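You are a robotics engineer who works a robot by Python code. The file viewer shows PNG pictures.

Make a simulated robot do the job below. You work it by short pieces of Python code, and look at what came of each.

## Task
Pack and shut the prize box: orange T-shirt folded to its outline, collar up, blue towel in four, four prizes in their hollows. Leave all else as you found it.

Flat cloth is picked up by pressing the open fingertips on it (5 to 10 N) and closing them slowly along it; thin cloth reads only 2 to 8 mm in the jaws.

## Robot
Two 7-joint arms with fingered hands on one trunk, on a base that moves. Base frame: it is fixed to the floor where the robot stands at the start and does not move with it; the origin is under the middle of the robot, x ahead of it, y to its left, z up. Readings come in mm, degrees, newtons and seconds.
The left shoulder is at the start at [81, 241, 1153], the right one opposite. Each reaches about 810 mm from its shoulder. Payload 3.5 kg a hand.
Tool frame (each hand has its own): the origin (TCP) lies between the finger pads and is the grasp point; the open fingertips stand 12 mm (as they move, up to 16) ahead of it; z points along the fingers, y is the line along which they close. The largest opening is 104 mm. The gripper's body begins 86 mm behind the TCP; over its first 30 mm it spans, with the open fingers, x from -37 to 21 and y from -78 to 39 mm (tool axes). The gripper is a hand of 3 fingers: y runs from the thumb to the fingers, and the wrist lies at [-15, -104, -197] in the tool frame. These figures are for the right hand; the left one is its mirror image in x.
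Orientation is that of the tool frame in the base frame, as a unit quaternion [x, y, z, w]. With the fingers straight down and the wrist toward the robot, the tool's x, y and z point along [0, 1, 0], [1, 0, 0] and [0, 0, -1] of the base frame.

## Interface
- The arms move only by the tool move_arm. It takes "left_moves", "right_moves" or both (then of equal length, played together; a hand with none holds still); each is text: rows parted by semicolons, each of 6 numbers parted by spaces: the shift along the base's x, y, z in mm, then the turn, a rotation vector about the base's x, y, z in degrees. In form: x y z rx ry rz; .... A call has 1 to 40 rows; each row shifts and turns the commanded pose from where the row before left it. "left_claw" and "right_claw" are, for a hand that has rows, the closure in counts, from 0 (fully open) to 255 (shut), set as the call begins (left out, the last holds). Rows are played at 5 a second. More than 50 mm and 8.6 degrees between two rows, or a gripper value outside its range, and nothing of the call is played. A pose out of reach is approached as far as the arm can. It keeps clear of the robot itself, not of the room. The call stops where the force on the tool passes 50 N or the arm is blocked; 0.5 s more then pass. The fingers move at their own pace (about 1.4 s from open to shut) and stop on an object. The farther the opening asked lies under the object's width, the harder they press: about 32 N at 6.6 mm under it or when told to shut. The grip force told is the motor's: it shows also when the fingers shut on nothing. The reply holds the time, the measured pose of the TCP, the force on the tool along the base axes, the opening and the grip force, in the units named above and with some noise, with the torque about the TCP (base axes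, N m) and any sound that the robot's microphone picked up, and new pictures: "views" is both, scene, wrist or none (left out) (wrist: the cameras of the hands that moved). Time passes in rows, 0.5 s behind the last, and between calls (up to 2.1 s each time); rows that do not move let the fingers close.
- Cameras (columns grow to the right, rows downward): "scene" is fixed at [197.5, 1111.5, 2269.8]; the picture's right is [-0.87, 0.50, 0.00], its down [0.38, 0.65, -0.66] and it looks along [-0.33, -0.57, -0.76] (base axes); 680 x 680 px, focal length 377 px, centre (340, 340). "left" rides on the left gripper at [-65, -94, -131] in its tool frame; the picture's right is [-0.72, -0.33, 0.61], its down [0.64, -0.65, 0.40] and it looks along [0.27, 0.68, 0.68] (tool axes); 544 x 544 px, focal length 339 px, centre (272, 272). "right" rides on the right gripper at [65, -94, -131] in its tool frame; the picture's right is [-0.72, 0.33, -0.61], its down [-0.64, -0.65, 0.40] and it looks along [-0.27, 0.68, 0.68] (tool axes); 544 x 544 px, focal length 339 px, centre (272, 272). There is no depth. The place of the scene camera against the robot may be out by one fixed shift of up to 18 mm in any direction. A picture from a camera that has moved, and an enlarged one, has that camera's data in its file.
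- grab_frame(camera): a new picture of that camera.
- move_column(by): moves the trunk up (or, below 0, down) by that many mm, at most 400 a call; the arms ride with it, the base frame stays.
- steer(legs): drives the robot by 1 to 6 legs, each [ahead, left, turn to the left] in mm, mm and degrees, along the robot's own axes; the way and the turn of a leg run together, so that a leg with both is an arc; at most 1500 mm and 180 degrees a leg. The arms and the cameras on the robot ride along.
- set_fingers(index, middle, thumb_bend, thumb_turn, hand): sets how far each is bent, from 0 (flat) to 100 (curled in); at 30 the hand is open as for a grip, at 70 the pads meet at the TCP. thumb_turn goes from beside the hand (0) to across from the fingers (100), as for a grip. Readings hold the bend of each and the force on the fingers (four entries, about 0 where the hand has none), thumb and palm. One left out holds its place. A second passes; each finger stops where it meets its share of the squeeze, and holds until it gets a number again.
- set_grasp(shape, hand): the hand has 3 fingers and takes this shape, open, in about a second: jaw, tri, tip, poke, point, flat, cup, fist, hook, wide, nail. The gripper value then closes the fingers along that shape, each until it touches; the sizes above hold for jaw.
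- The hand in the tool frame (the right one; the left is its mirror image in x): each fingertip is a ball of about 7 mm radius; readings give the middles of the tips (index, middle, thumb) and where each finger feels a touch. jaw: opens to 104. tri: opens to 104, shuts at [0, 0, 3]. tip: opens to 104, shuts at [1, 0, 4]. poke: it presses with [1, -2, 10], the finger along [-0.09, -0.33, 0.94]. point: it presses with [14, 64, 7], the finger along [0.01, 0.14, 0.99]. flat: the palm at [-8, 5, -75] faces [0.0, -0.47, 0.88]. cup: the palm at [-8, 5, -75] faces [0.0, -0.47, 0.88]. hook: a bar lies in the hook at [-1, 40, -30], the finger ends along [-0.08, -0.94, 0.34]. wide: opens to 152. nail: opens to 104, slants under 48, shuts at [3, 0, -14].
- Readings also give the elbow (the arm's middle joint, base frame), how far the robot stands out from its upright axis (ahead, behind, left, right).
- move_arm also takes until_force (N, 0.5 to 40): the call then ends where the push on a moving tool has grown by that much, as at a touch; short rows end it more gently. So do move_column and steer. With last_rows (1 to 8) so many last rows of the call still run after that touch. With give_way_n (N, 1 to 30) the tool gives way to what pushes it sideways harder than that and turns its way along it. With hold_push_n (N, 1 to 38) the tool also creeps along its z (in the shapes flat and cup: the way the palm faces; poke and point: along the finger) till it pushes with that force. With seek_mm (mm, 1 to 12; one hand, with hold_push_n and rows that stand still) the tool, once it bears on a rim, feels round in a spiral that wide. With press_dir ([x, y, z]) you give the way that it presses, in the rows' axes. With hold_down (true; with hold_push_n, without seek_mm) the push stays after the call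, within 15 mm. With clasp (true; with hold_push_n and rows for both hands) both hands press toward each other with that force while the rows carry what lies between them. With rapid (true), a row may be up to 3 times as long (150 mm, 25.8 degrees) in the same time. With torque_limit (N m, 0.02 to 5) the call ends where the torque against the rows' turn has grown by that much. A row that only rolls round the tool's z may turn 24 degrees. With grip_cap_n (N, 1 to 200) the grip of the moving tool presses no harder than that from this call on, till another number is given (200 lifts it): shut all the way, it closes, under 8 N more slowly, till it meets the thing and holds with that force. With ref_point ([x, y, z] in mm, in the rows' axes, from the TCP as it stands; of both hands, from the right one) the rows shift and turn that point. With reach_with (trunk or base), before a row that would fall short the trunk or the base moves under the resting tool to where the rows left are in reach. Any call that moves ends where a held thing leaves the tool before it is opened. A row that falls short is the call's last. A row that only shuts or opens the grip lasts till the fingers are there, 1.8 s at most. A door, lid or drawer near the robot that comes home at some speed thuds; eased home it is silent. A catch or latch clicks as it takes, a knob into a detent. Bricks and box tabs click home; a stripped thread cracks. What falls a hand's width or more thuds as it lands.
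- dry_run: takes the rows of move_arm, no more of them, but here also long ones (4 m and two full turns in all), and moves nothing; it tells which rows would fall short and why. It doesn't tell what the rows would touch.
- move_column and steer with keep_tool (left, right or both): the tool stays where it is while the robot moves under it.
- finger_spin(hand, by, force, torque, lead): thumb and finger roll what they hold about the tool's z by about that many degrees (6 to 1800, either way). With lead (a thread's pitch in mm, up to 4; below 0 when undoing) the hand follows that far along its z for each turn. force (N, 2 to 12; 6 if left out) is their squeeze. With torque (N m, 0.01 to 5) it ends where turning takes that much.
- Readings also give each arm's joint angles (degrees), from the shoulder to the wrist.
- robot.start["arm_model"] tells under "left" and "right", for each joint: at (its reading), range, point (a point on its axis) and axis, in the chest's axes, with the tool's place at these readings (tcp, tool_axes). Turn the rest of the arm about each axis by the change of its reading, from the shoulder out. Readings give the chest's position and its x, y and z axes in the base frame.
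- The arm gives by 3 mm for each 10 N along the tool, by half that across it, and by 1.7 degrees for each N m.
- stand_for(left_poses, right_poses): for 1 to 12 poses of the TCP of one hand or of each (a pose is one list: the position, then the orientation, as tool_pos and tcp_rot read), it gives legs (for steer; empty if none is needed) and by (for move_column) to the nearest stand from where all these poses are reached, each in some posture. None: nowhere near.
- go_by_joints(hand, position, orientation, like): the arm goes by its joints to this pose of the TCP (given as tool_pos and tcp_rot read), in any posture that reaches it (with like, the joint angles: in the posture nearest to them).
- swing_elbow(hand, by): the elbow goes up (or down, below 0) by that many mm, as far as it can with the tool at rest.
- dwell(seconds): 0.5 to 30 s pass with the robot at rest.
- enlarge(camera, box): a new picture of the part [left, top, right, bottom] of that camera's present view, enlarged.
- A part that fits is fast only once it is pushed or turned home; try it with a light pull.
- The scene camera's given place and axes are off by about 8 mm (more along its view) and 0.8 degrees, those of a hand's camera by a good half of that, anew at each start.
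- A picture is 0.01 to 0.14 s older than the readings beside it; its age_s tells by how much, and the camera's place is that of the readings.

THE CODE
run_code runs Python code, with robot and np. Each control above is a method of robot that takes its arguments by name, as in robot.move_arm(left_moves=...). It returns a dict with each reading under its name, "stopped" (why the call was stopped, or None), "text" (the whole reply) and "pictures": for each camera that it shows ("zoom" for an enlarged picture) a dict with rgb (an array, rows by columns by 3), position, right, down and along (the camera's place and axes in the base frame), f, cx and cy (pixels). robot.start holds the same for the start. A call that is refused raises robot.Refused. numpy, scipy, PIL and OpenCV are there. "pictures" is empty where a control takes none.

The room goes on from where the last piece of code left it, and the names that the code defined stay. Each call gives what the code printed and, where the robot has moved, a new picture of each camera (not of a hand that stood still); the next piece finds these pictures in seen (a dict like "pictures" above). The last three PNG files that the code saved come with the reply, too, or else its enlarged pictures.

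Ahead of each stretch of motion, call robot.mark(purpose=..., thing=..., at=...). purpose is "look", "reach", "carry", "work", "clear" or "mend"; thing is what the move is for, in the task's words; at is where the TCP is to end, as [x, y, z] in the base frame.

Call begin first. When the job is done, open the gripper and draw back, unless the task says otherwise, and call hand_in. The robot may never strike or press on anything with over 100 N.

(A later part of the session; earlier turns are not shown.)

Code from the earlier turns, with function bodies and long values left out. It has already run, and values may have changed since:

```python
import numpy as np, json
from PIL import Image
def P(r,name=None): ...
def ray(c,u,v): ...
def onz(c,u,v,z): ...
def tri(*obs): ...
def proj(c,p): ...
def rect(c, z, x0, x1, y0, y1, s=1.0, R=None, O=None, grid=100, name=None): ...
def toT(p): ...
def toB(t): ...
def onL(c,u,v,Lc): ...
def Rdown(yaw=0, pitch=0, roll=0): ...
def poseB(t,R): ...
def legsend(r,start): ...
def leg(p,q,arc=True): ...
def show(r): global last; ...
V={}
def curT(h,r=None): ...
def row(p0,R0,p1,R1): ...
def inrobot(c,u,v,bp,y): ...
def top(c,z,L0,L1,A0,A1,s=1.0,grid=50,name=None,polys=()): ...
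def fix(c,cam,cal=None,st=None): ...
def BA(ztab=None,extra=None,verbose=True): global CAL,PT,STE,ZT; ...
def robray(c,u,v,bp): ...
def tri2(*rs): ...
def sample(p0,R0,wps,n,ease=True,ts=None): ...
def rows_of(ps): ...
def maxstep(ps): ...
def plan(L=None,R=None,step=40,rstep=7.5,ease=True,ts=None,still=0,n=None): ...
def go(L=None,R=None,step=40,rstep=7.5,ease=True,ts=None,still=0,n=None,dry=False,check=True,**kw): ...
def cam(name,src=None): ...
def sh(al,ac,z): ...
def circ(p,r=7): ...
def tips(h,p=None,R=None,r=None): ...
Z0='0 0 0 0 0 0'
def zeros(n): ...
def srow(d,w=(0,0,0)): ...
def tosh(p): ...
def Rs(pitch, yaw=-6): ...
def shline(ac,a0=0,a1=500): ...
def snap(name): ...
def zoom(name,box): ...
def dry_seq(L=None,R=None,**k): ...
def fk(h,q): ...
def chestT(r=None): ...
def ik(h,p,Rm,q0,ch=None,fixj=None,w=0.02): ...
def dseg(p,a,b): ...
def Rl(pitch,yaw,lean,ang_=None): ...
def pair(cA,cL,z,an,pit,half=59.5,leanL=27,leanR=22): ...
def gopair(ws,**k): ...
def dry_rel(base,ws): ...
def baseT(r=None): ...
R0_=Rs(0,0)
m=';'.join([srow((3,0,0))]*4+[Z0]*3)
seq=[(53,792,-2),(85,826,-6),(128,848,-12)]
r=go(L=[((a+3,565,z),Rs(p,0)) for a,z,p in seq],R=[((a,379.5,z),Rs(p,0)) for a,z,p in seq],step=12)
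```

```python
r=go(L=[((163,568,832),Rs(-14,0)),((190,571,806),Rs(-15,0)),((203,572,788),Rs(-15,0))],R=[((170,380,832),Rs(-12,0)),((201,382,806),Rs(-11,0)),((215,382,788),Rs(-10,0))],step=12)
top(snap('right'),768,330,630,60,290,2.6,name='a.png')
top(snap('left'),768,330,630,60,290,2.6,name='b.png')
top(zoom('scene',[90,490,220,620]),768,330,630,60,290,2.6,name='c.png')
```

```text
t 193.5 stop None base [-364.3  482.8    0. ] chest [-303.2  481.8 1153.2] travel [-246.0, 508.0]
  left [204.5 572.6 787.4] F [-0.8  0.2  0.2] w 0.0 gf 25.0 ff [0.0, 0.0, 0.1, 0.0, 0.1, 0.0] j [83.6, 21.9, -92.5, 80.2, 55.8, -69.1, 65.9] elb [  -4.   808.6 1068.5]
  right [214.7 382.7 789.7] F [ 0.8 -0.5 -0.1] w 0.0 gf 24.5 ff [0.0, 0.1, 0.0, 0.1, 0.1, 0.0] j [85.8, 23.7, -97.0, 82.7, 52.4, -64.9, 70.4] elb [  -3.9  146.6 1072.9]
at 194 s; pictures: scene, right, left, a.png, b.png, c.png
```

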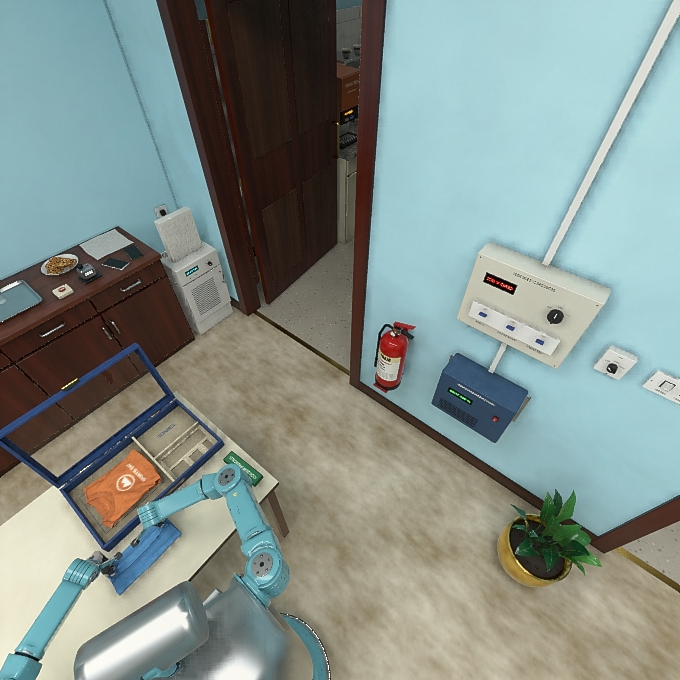

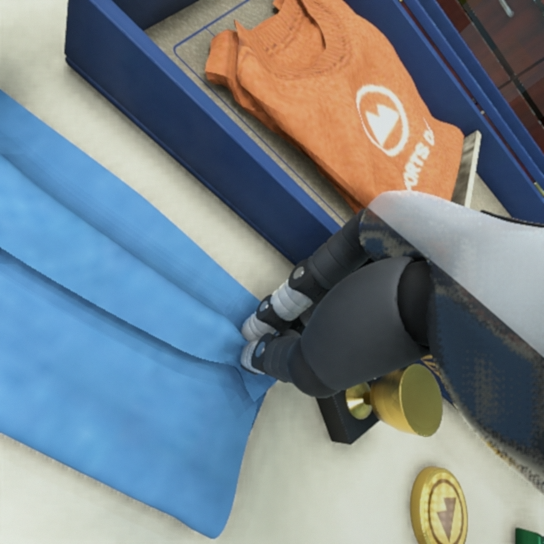

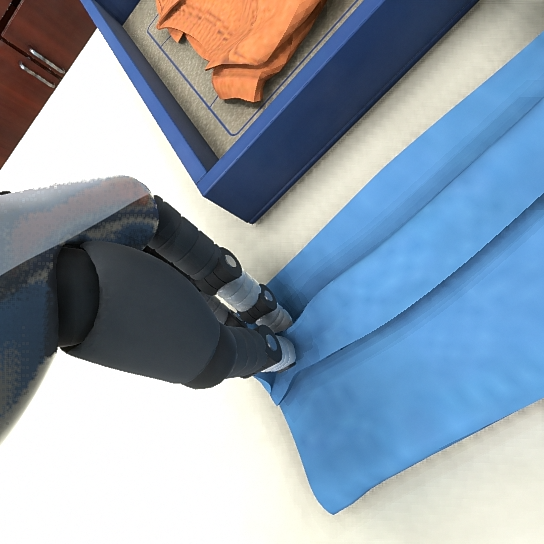

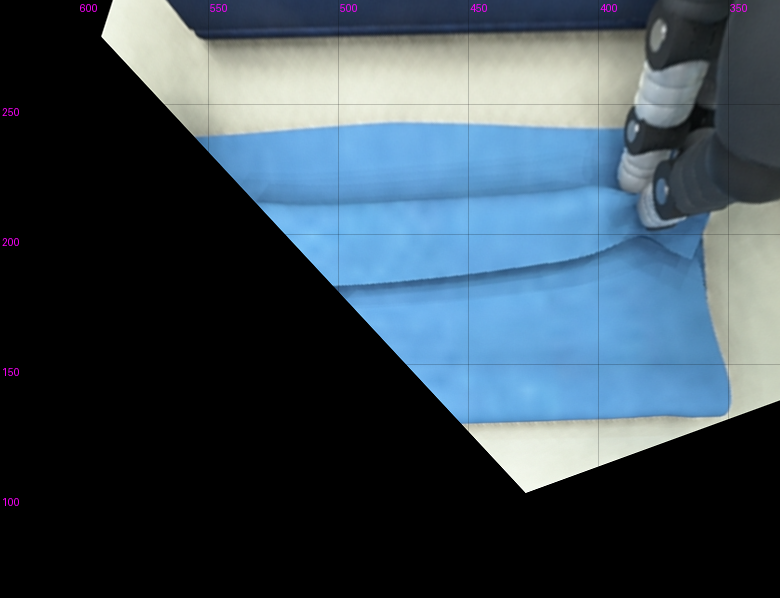

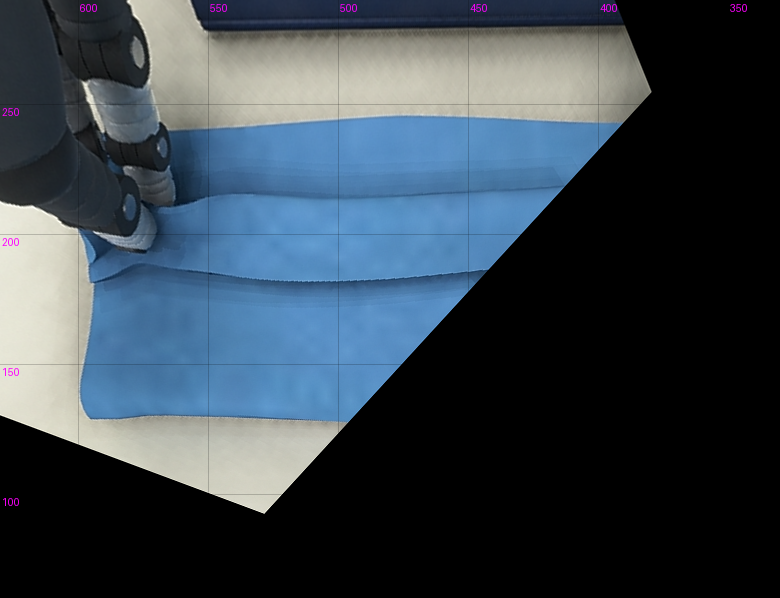

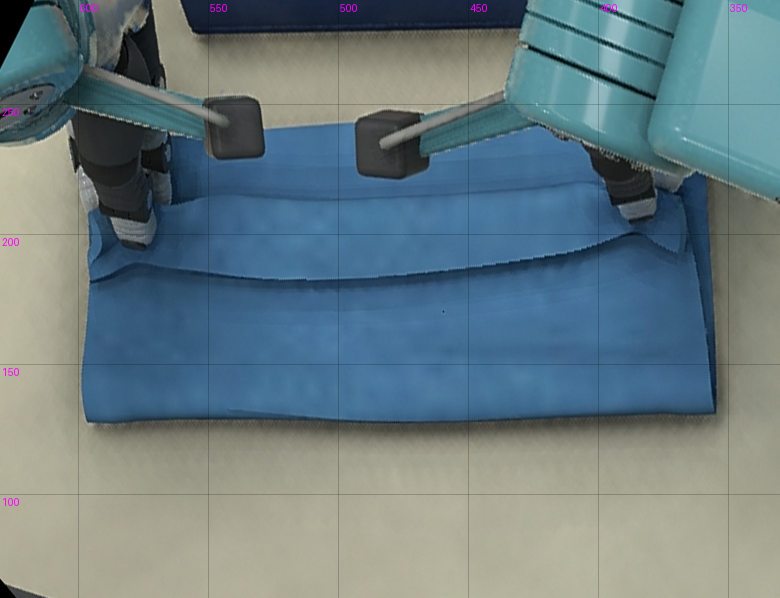

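```python
robot.mark(purpose='clear',thing='blue towel',at=list(toB((240,382,815))))
r=go(L=[((212,572,789),Rs(-8,0)),((228,572,790),Rs(4,0)),((238,572,792),Rs(12,0))],R=[((222,383,790),Rs(-3,0)),((234,383,791),Rs(7,0)),((240,383,793),Rs(13,0))],n=7,left_claw=215,right_claw=215)
top(snap('right'),768,330,630,60,290,2.6,name='a.png',polys=[circ(t) for t in tips('right')])
top(snap('left'),768,330,630,60,290,2.6,name='b.png',polys=[circ(t) for t in tips('left')])
top(zoom('scene',[90,490,220,620]),768,330,630,60,290,2.6,name='c.png')
```

```text
t 195.6 stop None base [-364.3  482.8    0. ] chest [-303.7  480.9 1150.7] travel [-246.0, 508.0]
  left [238.  571.9 793. ] F [-0.9 -0.   0. ] w 19.3 gf 0.1 ff [0.0, 0.1, 0.0, 0.0, 0.0, 0.0] j [79.8, 26.1, -97.5, 92.9, 19.1, -65.8, 88.8] elb [ -21.3  829.7 1044.1]
  right [240.3 383.3 791.7] F [-0.3 -0.3  0.2] w 14.6 gf 0.0 ff [0.0, 0.1, 0.0, 0.0, 0.0, 0.0] j [82.3, 27.0, -101.9, 93.4, 18.3, -63.8, 92.7] elb [ -20.1  126.6 1055.9]
at 196 s; pictures: scene, right, left, a.png, b.png, c.png
```

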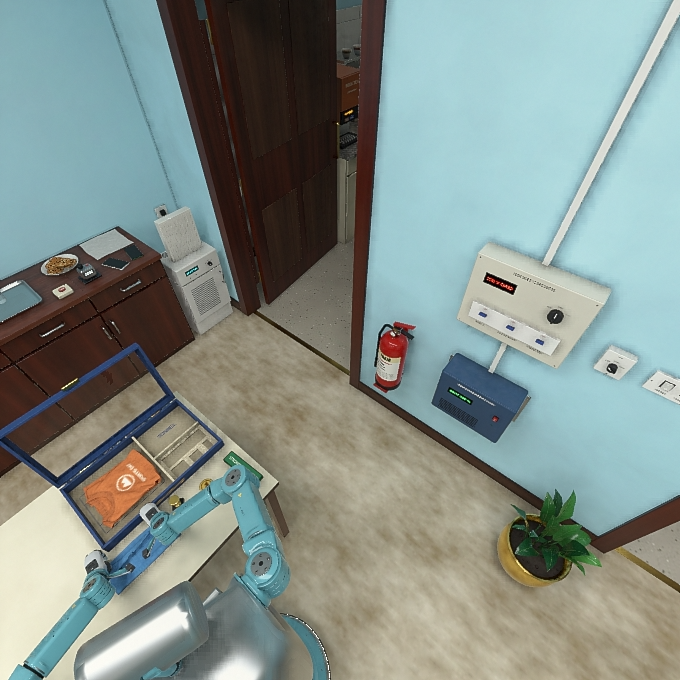

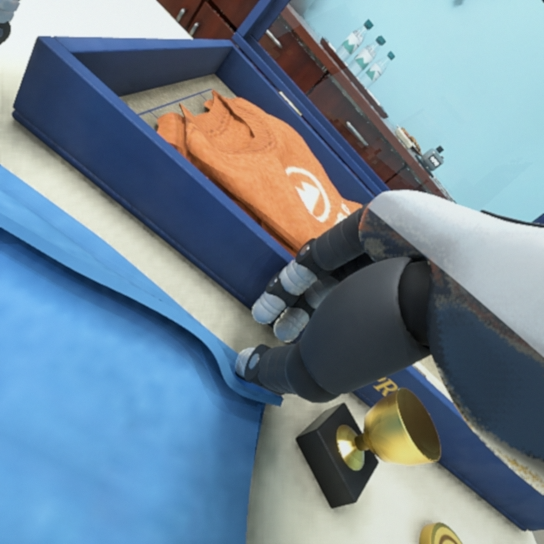

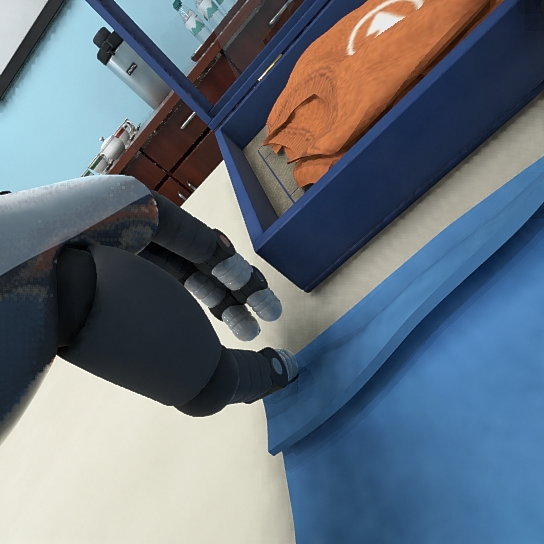

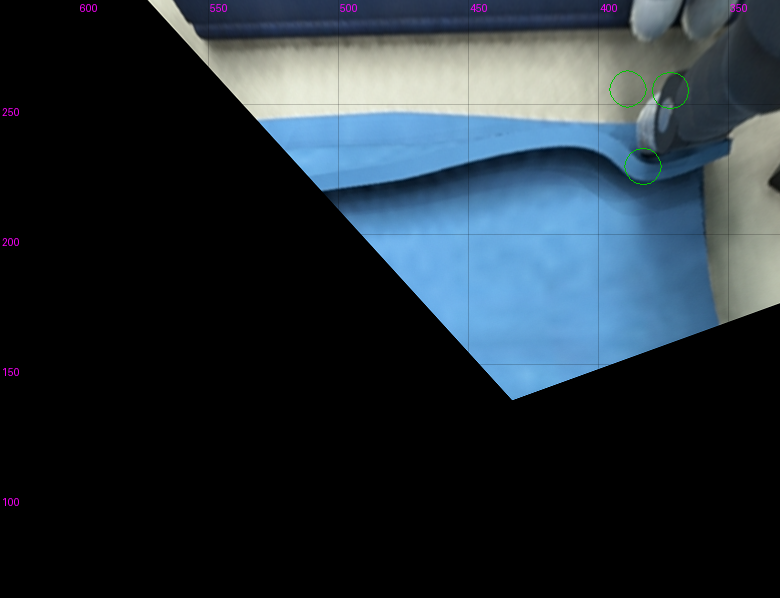

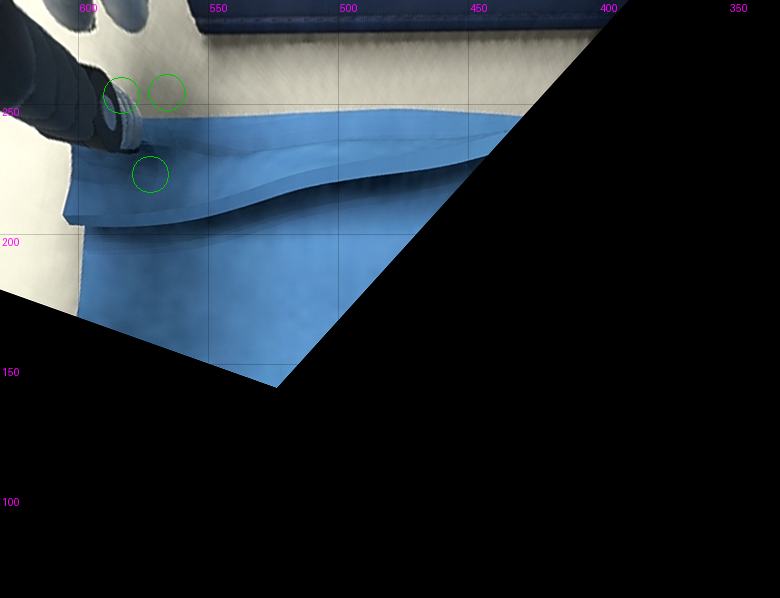

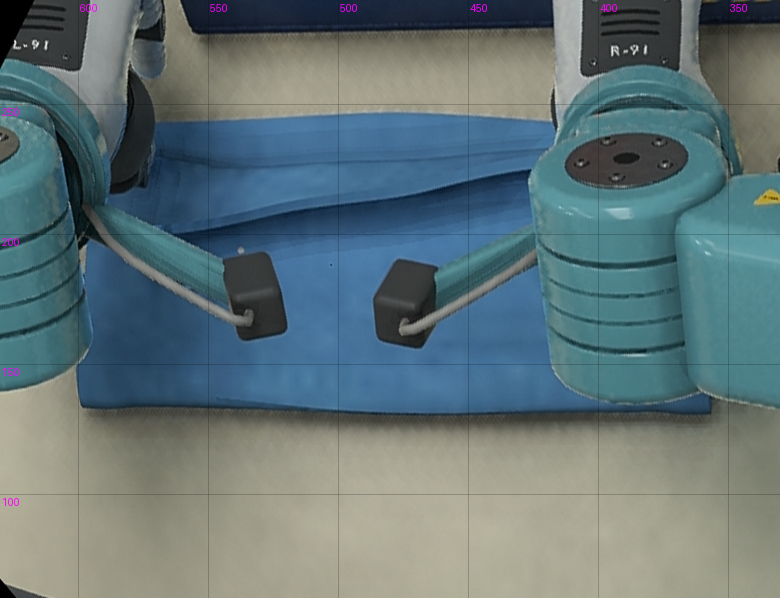

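```python
r=go(L=[((240,573,808),Rs(14,0)),((236,590,860),Rs(8,0))],R=[((242,383,808),Rs(14,0)),((228,385,875),Rs(8,0))],step=20)
top(snap('right'),768,330,630,60,290,2.6,name='a.png',polys=[circ(t) for t in tips('right')])
top(snap('left'),768,330,630,60,290,2.6,name='b.png',polys=[circ(t) for t in tips('left')])
top(zoom('scene',[90,490,220,620]),768,330,630,60,290,2.6,name='c.png')
```

```text
t 197.6 stop None base [-364.3  482.8    0. ] chest [-302.7  480.2 1152.2] travel [-246.0, 508.0]
  left [234.8 589.  860.1] F [-0.2  0.2 -0.7] w 19.3 gf 0.1 ff [0.0, 0.1, 0.1, 0.1, 0.0, 0.1] j [87.4, 30.9, -93.6, 99.0, 32.8, -69.7, 80.9] elb [ -16.2  854.2 1086.6]
  right [227.8 384.4 875.1] F [-0.4  0.9  0.1] w 14.6 gf 0.1 ff [0.0, 0.1, 0.0, 0.0, 0.1, 0.0] j [91.8, 29.7, -97.1, 101.6, 35.0, -71.6, 84.8] elb [ -12.6  116.7 1106.7]
at 198 s; pictures: scene, right, left, a.png, b.png, c.png
```

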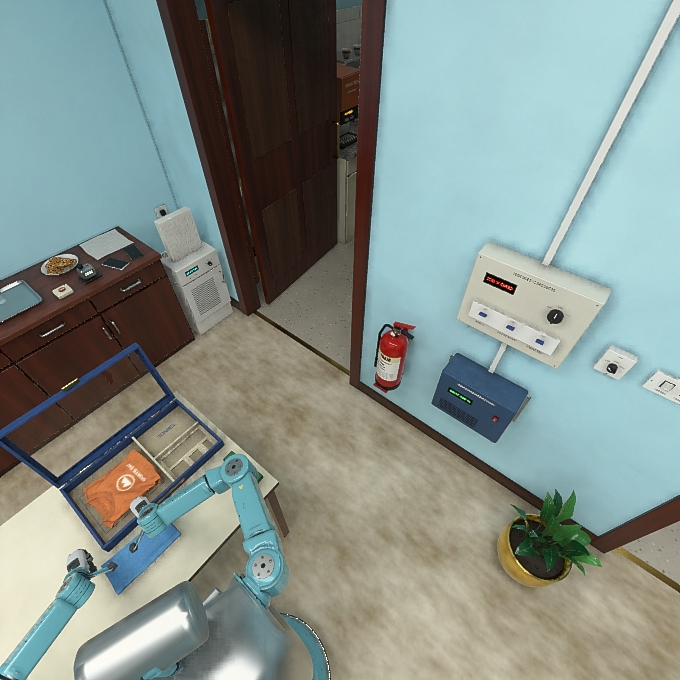

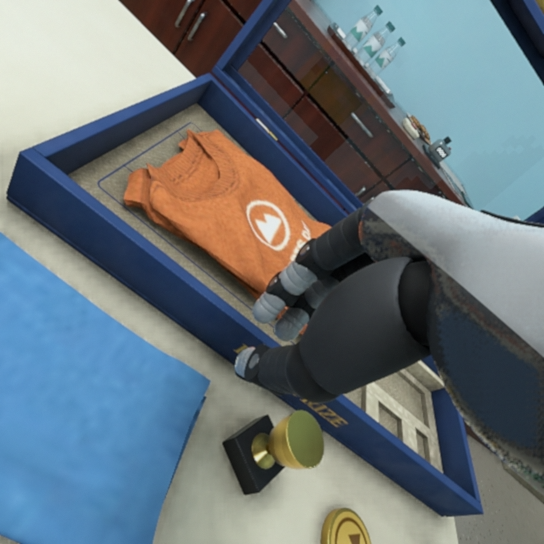

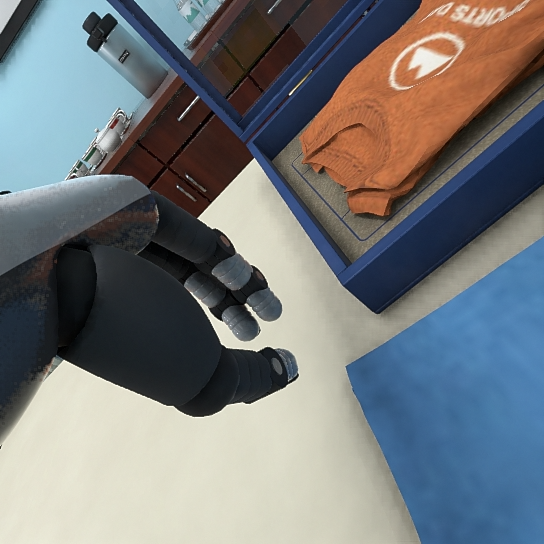

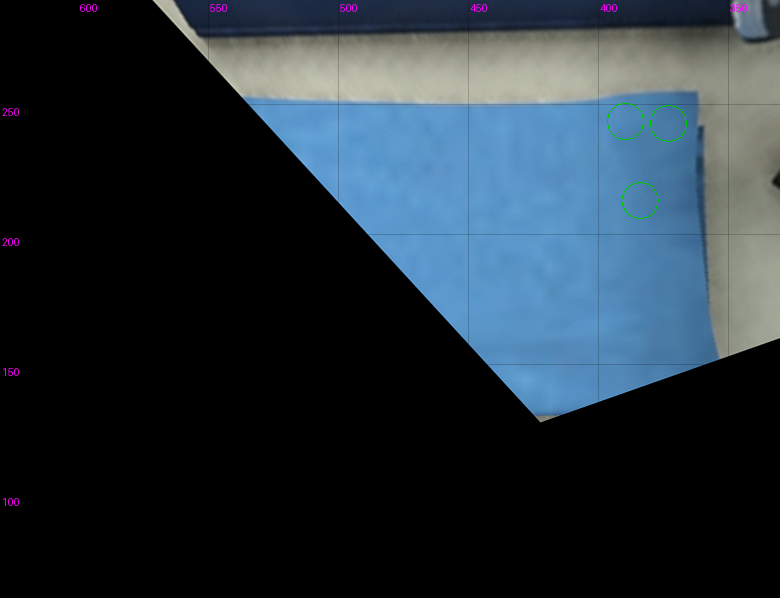

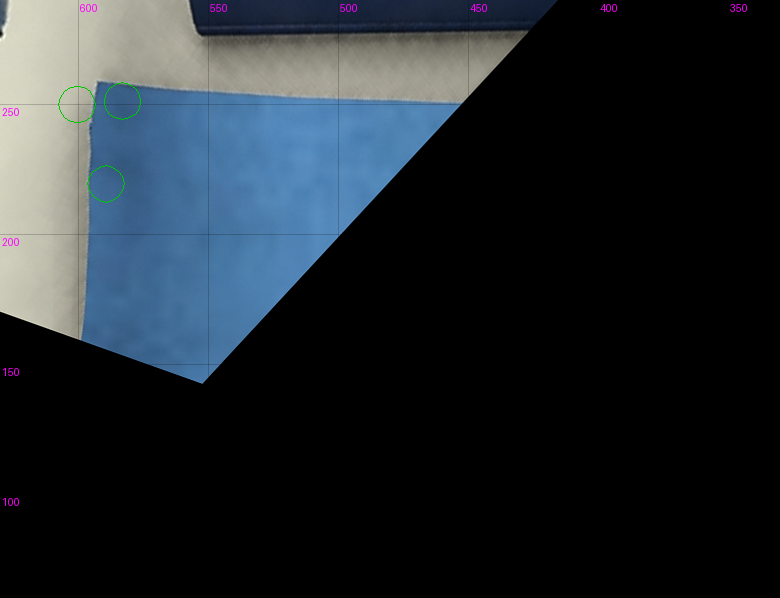

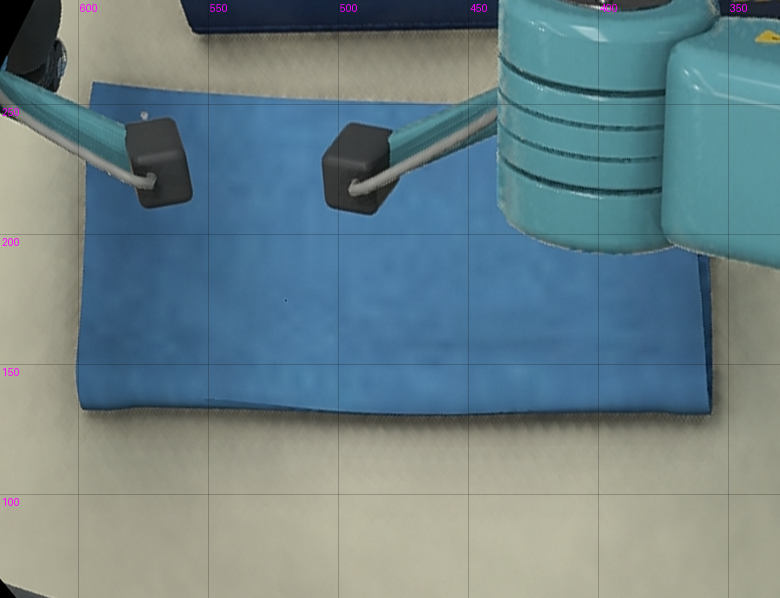

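```python
robot.mark(purpose='reach',thing='blue towel, left short edge',at=list(toB((192,570,775))))
def RT_(pit,lean): return Rl(pit,90,lean,0)
r=go(L=[((200,680,920),Rs(4,0)),((140,775,960),Rs(0,0)),((125,790,965),Rs(0,0))],R=[((205,450,880),Rl(4,35,4,0)),((192,555,825),Rl(0,85,8,0)),((191,570,784),RT_(0,8))],step=34,ts=np.array([0,.4,.82,1]),right_claw=174,still=1)
top(snap('right'),767,450,650,100,290,4,name='a.png',polys=[circ(t) for t in tips('right')])
```

```text
t 202.6 stop None base [-364.3  482.8    0. ] chest [-302.5  481.5 1150.7] travel [-246.0, 508.0]
  left [126.7 790.8 964.4] F [-0.7 -0.3 -1.1] w 19.3 gf 0.0 ff [0.0, 0.1, 0.0, 0.0, 0.0, 0.1] j [99.2, 74.4, -86.1, 125.7, 61.6, -70.1, 56.2] elb [-175.5 1002.5 1145.1]
  right [190.  570.8 785.1] F [ 0.   0.4 -0.6] w 33.7 gf 0.1 ff [0.0, 0.1, 0.0, 0.0, 0.1, 0.1] j [83.8, 1.8, -97.1, 55.5, 102.4, -41.5, -49.2] elb [   5.3  258.9 1057.2]
at 203 s; pictures: scene, right, left, a.png
```

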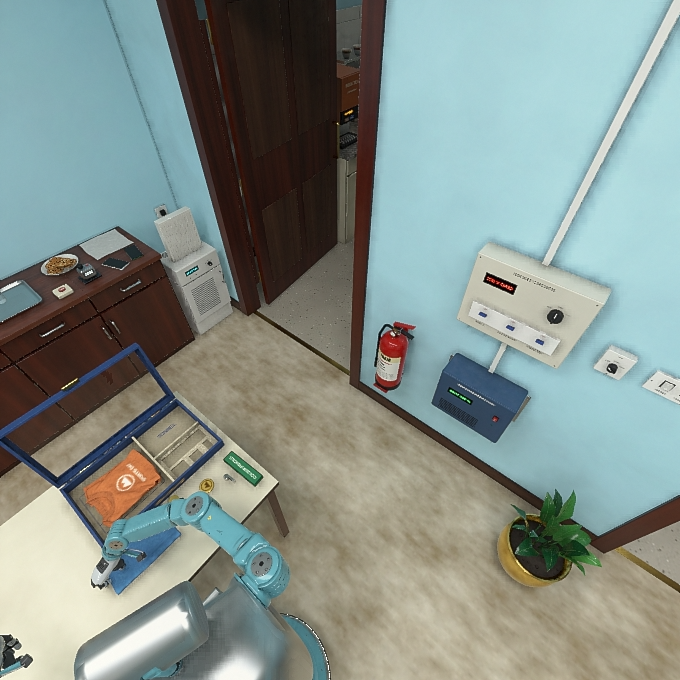

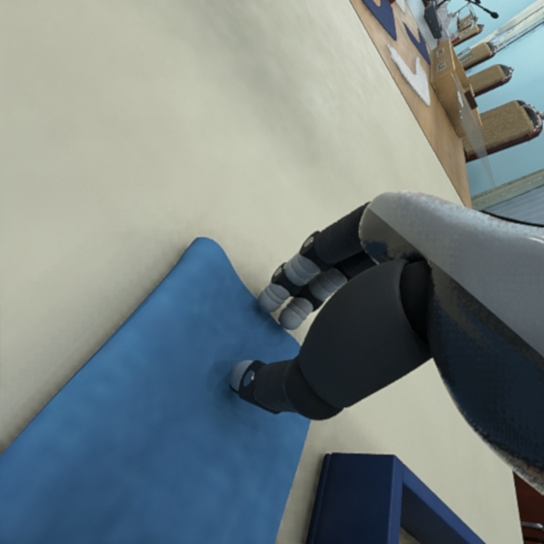

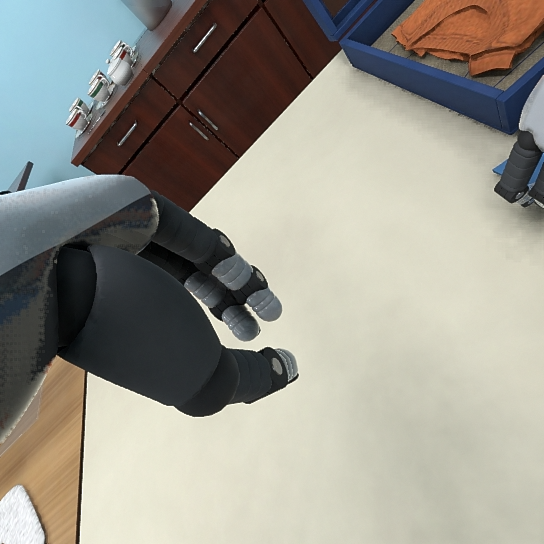

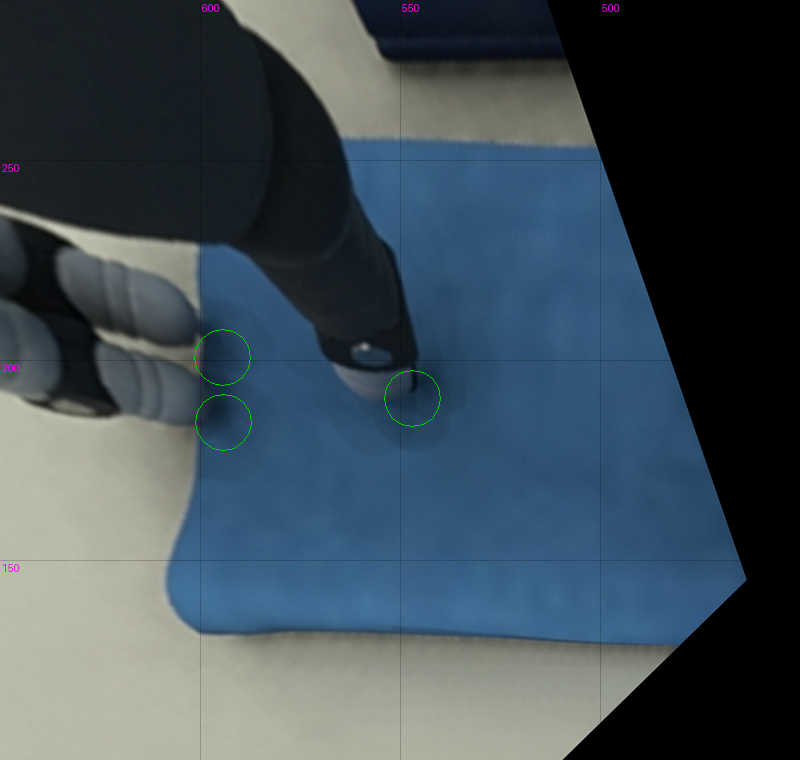

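```python
r=robot.move_arm(right_moves=zeros(6),hold_push_n=8,press_dir=[0,0,-1]);show(r)
m=';'.join([srow((0,-3,0))]*4+[Z0]*3)
r=robot.move_arm(right_moves=m,hold_push_n=8,press_dir=[0,0,-1],right_claw=255,grip_cap_n=7.5);show(r)
r=robot.move_arm(right_moves=zeros(2),hold_push_n=7,press_dir=[0,0,-1],right_claw=255,grip_cap_n=25);show(r)
print(r['right_fingertips'])
Image.fromarray(zoom('right',[130,220,390,480])['rgb']).save('b.png')
robot.mark(purpose='work',thing='blue towel: fold it a second time',at=list(toB((191,408,792))))
p0=curT('right')[0]
r=go(R=[((p0[0],p0[1]-5,792),RT_(1,8)),((191,526,822),RT_(3,8)),((191,484,842),RT_(5,8))],step=12)
top(snap('right'),767,340,640,90,290,3,name='a.png')
top(zoom('scene',[90,490,220,620]),768,330,630,60,290,2.6,name='c.png')
```

```text
t 204.4 stop None base [-364.3  482.8    0. ] chest [-304.2  482.6 1151.9] travel [-246.0, 508.0]
  left [125.8 790.5 964. ] F [ 0.3 -0.3  0.7] w 19.3 gf 0.2 ff [0.1, 0.1, 0.0, 0.1, 0.0, 0.1] j [99.2, 74.4, -86.1, 125.6, 61.7, -70.0, 56.0] elb [-175.5 1002.5 1145.1]
  right [190.8 571.2 776. ] F [-1.1 -1.5  8.3] w 31.1 gf 0.1 ff [0.0, 0.0, 0.1, 0.0, 0.0, 0.0] j [82.6, 1.0, -96.7, 53.7, 102.3, -41.3, -50.6] elb [   2.   267.5 1054.2]
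t 206.3 stop None base [-364.3  482.8    0. ] chest [-304.   482.8 1151.8] travel [-246.0, 508.0]
  left [126.  790.7 964. ] F [-0.  -0.4 -0.4] w 19.3 gf 0.0 ff [0.0, 0.1, 0.1, 0.0, 0.0, 0.0] j [99.2, 74.5, -86.0, 125.6, 61.7, -70.1, 56.0] elb [-175.5 1002.5 1145.1]
  right [191.5 560.5 777.1] F [-0.3  0.7  6.5] w 0.2 gf 7.7 ff [0.1, 0.0, 0.0, 0.0, 0.0, 0.0] j [82.7, 3.5, -96.5, 56.5, 101.8, -41.1, -50.3] elb [   4.7  251.  1055.8]
t 206.9 stop None base [-364.3  482.8    0. ] chest [-303.9  482.8 1151.8] travel [-246.0, 508.0]
  left [126.1 790.7 964. ] F [-0.9 -0.4  0.1] w 19.3 gf 0.0 ff [0.1, 0.1, 0.0, 0.0, 0.0, 0.0] j [99.2, 74.5, -86.0, 125.6, 61.7, -70.1, 56.0] elb [-175.5 1002.5 1145.1]
  right [191.7 561.5 776.8] F [0.8 0.  7.5] w 0.2 gf 24.6 ff [0.0, 0.1, 0.1, 0.1, 0.0, 0.0] j [82.6, 3.5, -96.5, 56.3, 101.8, -41.1, -50.3] elb [   4.7  251.  1055.8]
[[6.9, 4.9, 4.2], [-10.1, 6.1, 5.3], [-0.8, -11.5, 3.6]]
t 210.6 stop None base [-364.3  482.8    0. ] chest [-303.9  481.8 1152.1] travel [-245.0, 509.0]
  left [126.5 790.8 963.8] F [ 0.2 -0.2 -0.6] w 19.3 gf 0.0 ff [0.0, 0.1, 0.0, 0.0, 0.1, 0.0] j [99.2, 74.5, -86.0, 125.6, 61.8, -70.1, 56.0] elb [-175.5 1002.5 1145.1]
  right [191.7 480.4 836.7] F [-0.6 -0.3 -0.7] w 0.2 gf 25.2 ff [0.1, 0.0, 0.0, 0.0, 0.1, 0.1] j [86.7, 21.9, -92.3, 75.3, 105.5, -44.0, -51.4] elb [  -2.1  154.5 1080. ]
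at 211 s; pictures: scene, right, b.png, a.png, c.png
```

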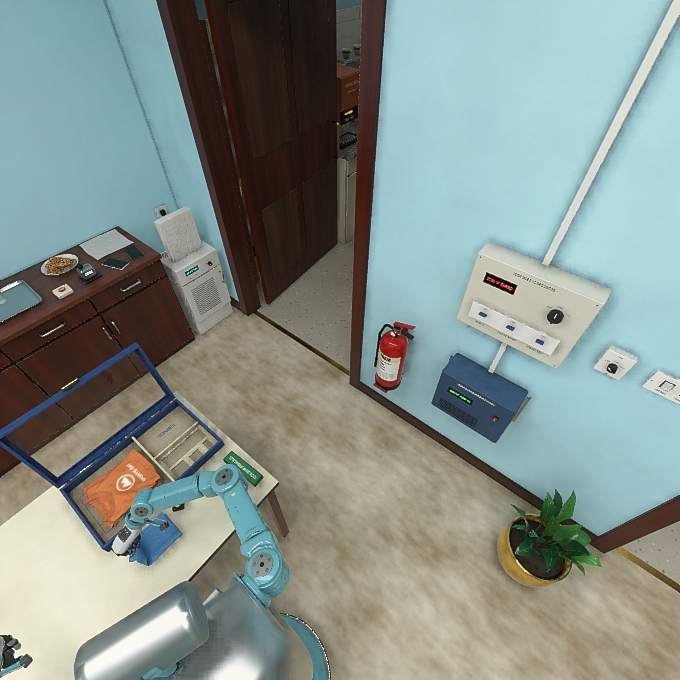

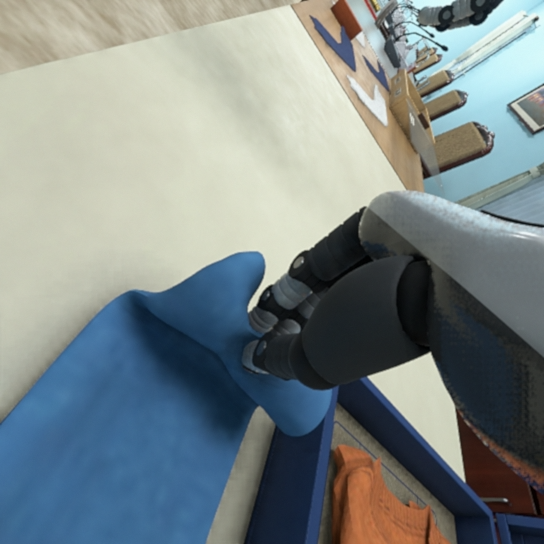

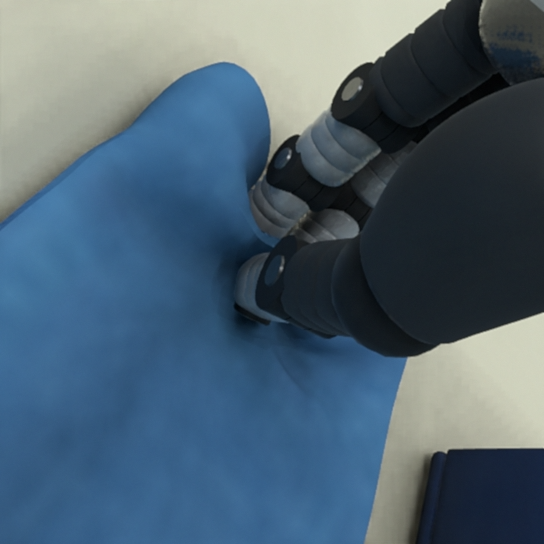

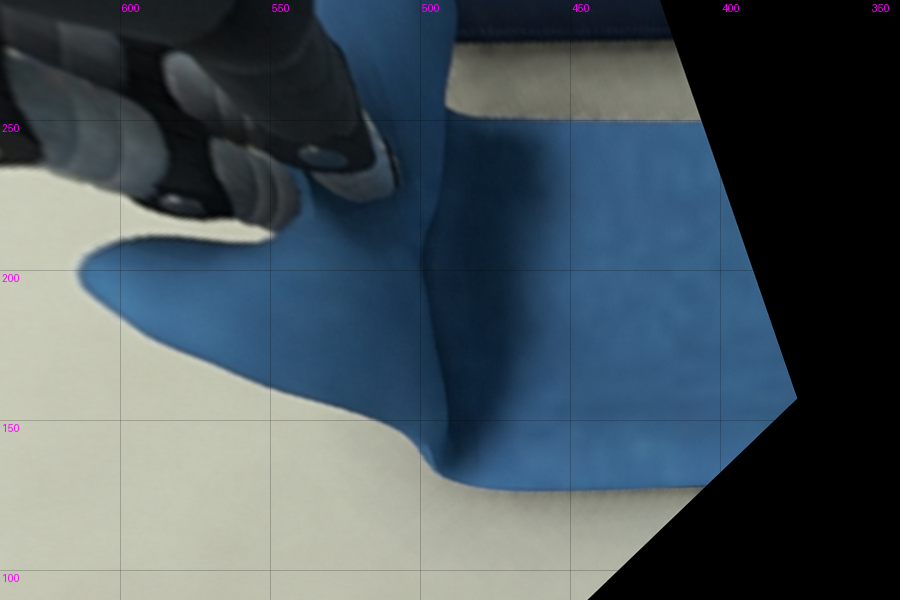

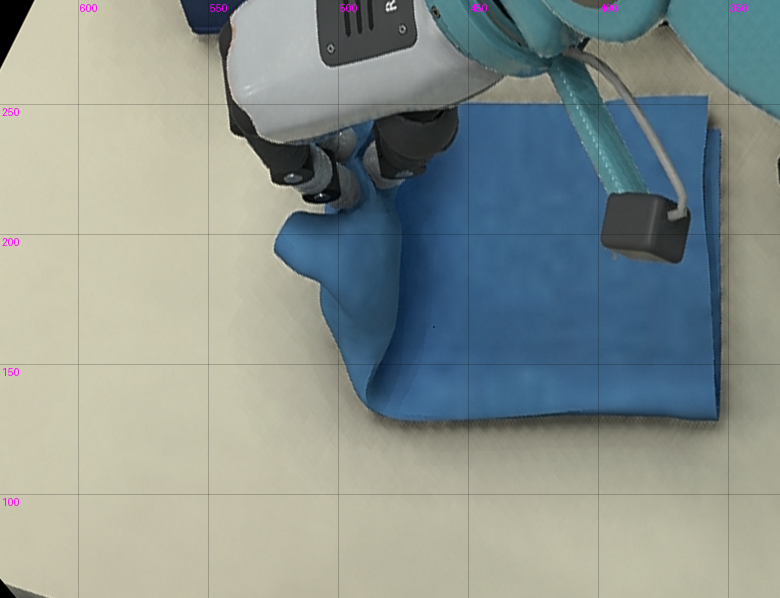

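```python
r=go(R=[((190,447,829),RT_(8,8)),((190,418,809),RT_(10,8)),((190,403,795),RT_(10,8))],step=12)
top(snap('right'),772,340,560,90,290,3.5,name='a.png')
top(zoom('scene',[110,490,220,600]),772,330,560,90,290,3.5,name='c.png')
```

```text
t 213.3 stop None base [-364.3  482.8    0. ] chest [-304.2  481.7 1151.9] travel [-245.0, 509.0]
  left [126.2 790.7 964.1] F [ 0.4  0.7 -0.3] w 19.3 gf 0.1 ff [0.0, 0.0, 0.0, 0.0, 0.0, 0.0] j [99.3, 74.5, -86.0, 125.6, 61.8, -70.1, 56.0] elb [-175.5 1002.5 1145.1]
  right [189.3 402.6 795.5] F [0.5 1.  1. ] w 0.2 gf 24.9 ff [0.0, 0.0, 0.1, 0.0, 0.1, 0.0] j [76.9, 32.8, -85.6, 75.0, 114.0, -45.1, -71.1] elb [ -33.4  104.  1041.7]
at 213 s; pictures: scene, right, a.png, c.png
```

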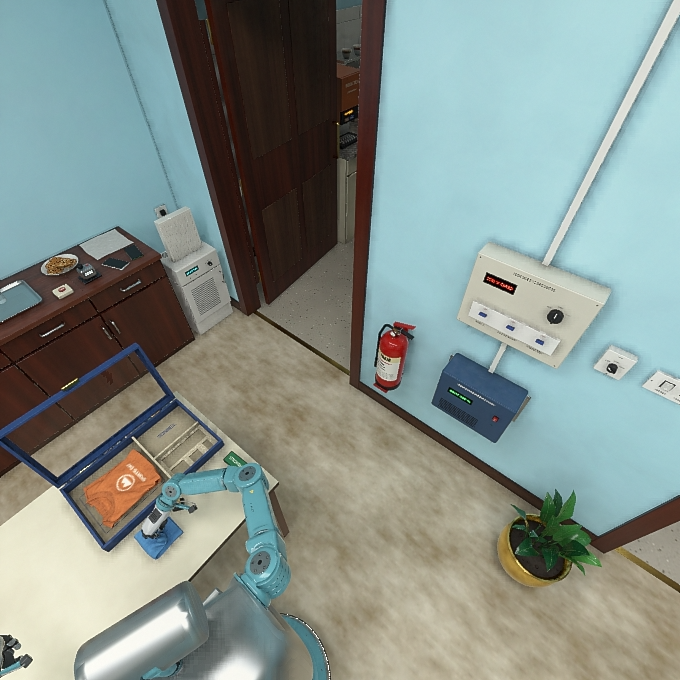

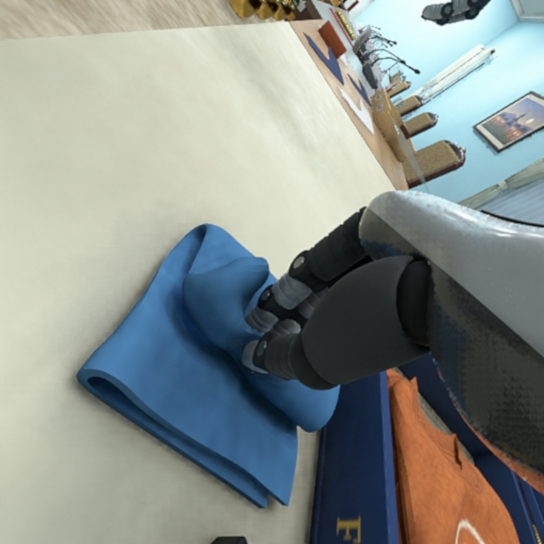

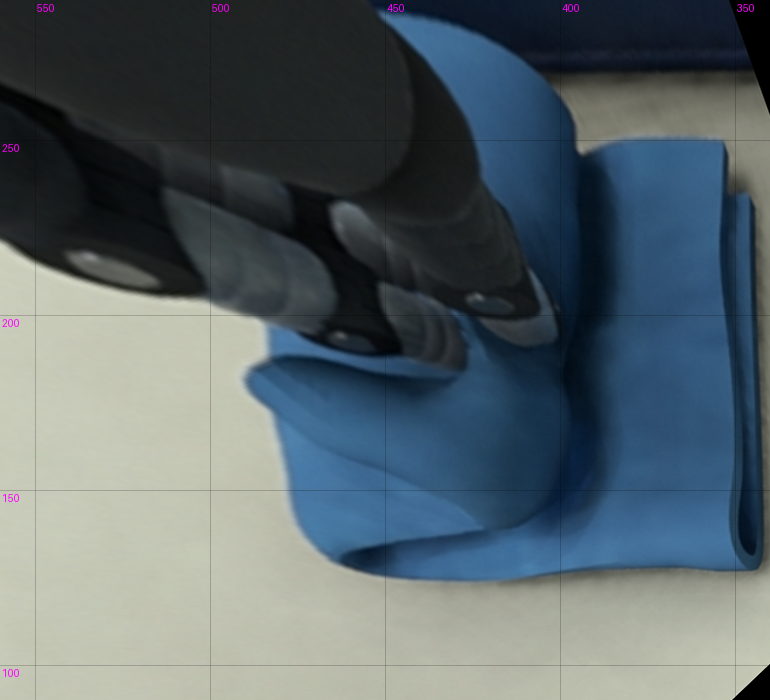

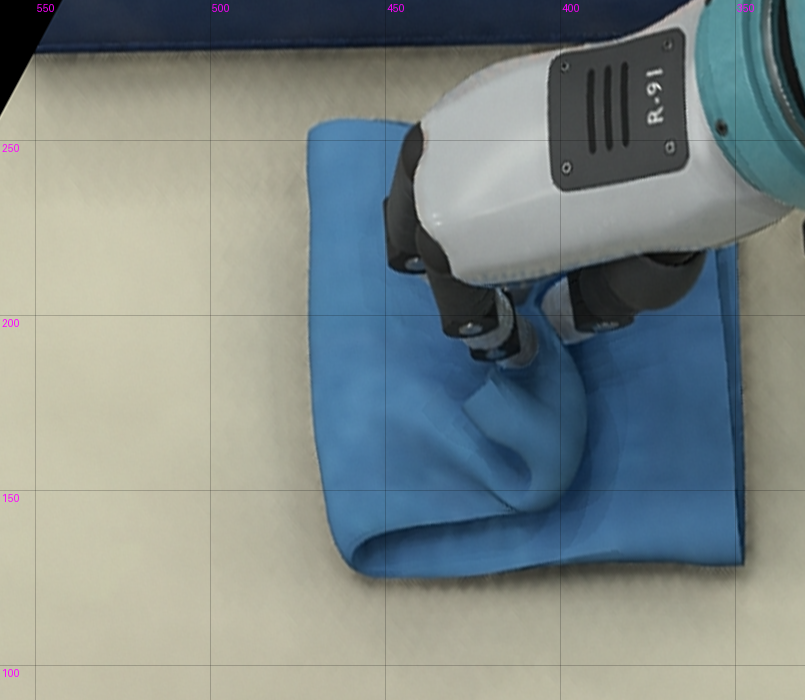

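```python
robot.mark(purpose='clear',thing='blue towel',at=list(toB((186,420,860))))
r=go(R=[((189,394,796),RT_(6,8)),((189,382,800),RT_(1,8))],n=5,right_claw=205)
r=go(R=[((188,378,820),RT_(-2,10)),((184,400,862),RT_(-4,16))],step=18)
top(snap('right'),774,320,540,90,290,3.5,name='a.png')
top(zoom('scene',[110,490,220,600]),774,320,540,90,290,3.5,name='c.png')
```

```text
t 214.8 stop None base [-364.3  482.8    0. ] chest [-303.9  481.7 1151.7] travel [-245.0, 509.0]
  left [126.3 790.7 963.8] F [ 0.3 -0.1 -0.4] w 19.3 gf 0.1 ff [0.1, 0.0, 0.0, 0.0, 0.1, 0.0] j [99.3, 74.5, -86.0, 125.6, 61.8, -70.1, 56.0] elb [-175.5 1002.5 1145.1]
  right [188.4 383.  800.1] F [-0.3  1.   0.2] w 22.9 gf 0.0 ff [0.1, 0.1, 0.1, 0.1, 0.1, 0.0] j [82.4, 33.8, -90.9, 78.9, 105.8, -46.3, -60.8] elb [ -30.8   98.4 1065.9]
t 216.2 stop None base [-364.3  482.8    0. ] chest [-303.8  480.9 1151.1] travel [-245.0, 509.0]
  left [126.5 790.8 963.7] F [-0.3  0.3 -0.4] w 19.3 gf 0.1 ff [0.1, 0.0, 0.1, 0.0, 0.1, 0.0] j [99.2, 74.4, -86.1, 125.6, 61.7, -70.0, 56.0] elb [-175.5 1002.5 1145.1]
  right [184.1 401.1 862.5] F [0.9 0.6 0. ] w 22.9 gf 0.1 ff [0.0, 0.1, 0.1, 0.0, 0.1, 0.1] j [93.4, 35.2, -96.5, 93.4, 90.6, -44.3, -38.7] elb [ -23.    88.6 1115.5]
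at 216 s; pictures: scene, right, a.png, c.png
```

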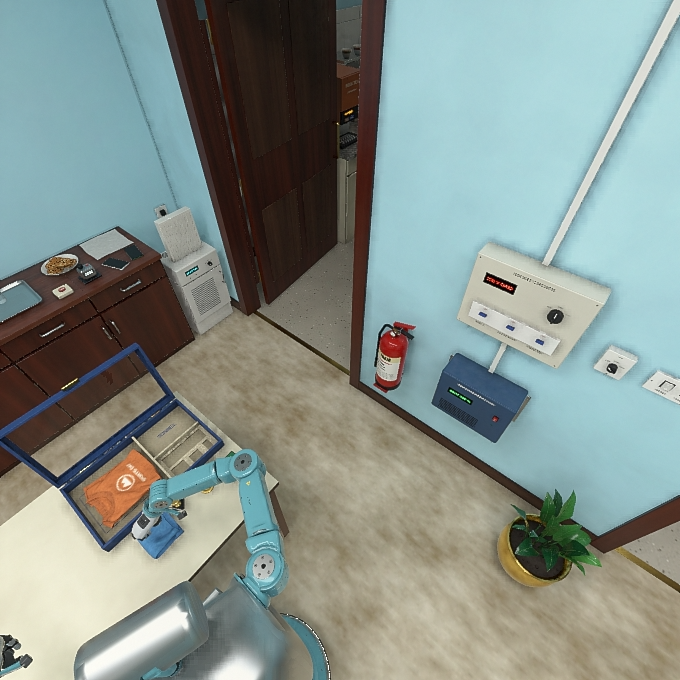

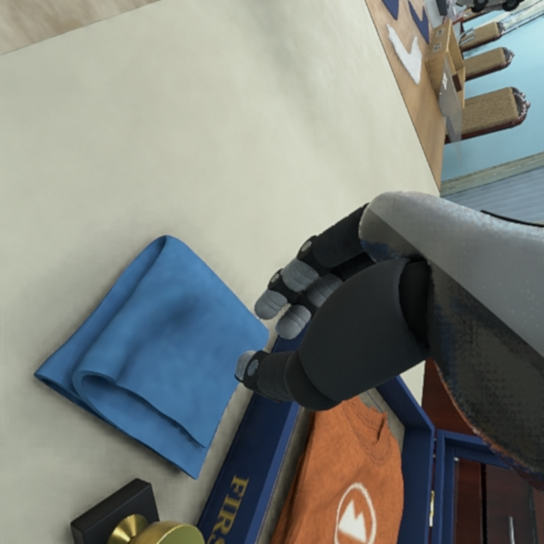

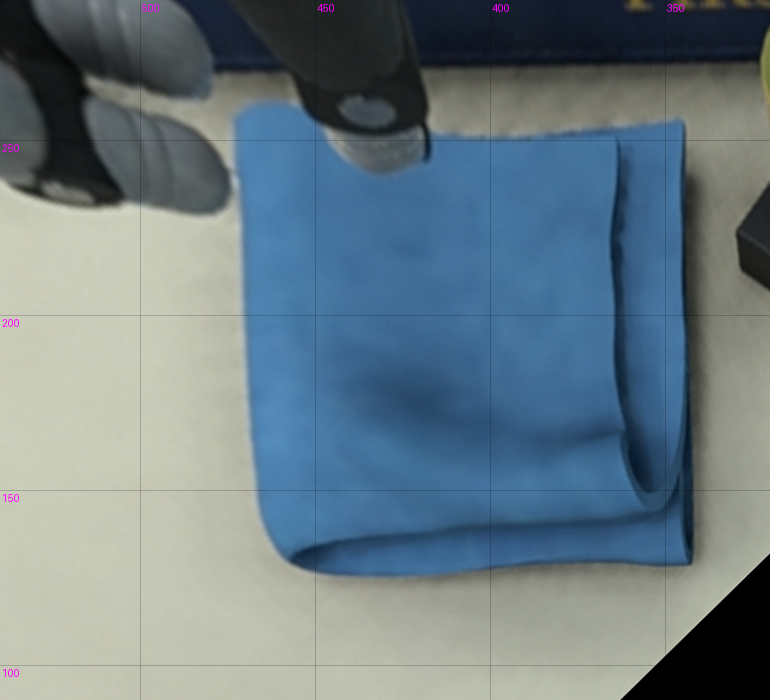

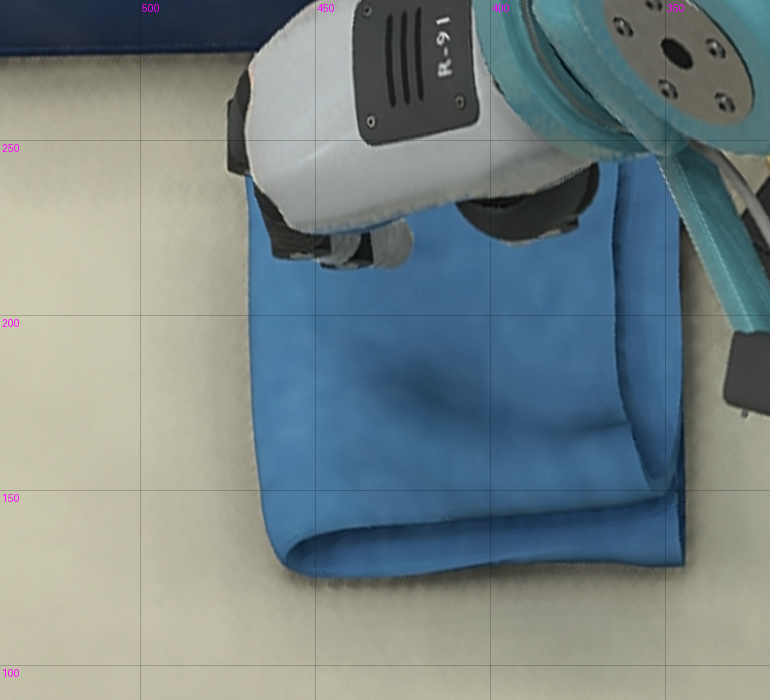

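```python
Image.fromarray(V['p28a']['rgb']).resize((900,900),Image.BICUBIC).save('a.png')
V['s30']=P(robot.enlarge(camera='scene',box=[130,395,230,495]))
Image.fromarray(V['s30']['rgb']).save('b.png')
ims=[top(fix(V['p1z'],'left'),779,40,290,270,470,2.2,grid=20),top(fix(V['p3a'],'right'),779,40,290,270,470,2.2,grid=20),top(fix(V['p28a'],'left'),779,40,290,270,470,2.2,grid=20),top(fix(V['p4a'],'scene'),779,40,290,270,470,2.2,grid=20)]
Image.fromarray(np.vstack([np.hstack([np.array(i) for i in ims[:2]]),np.hstack([np.array(i) for i in ims[2:]])])).save('c.png')
```

```text
at 216 s; pictures: a.png, b.png, c.png
```

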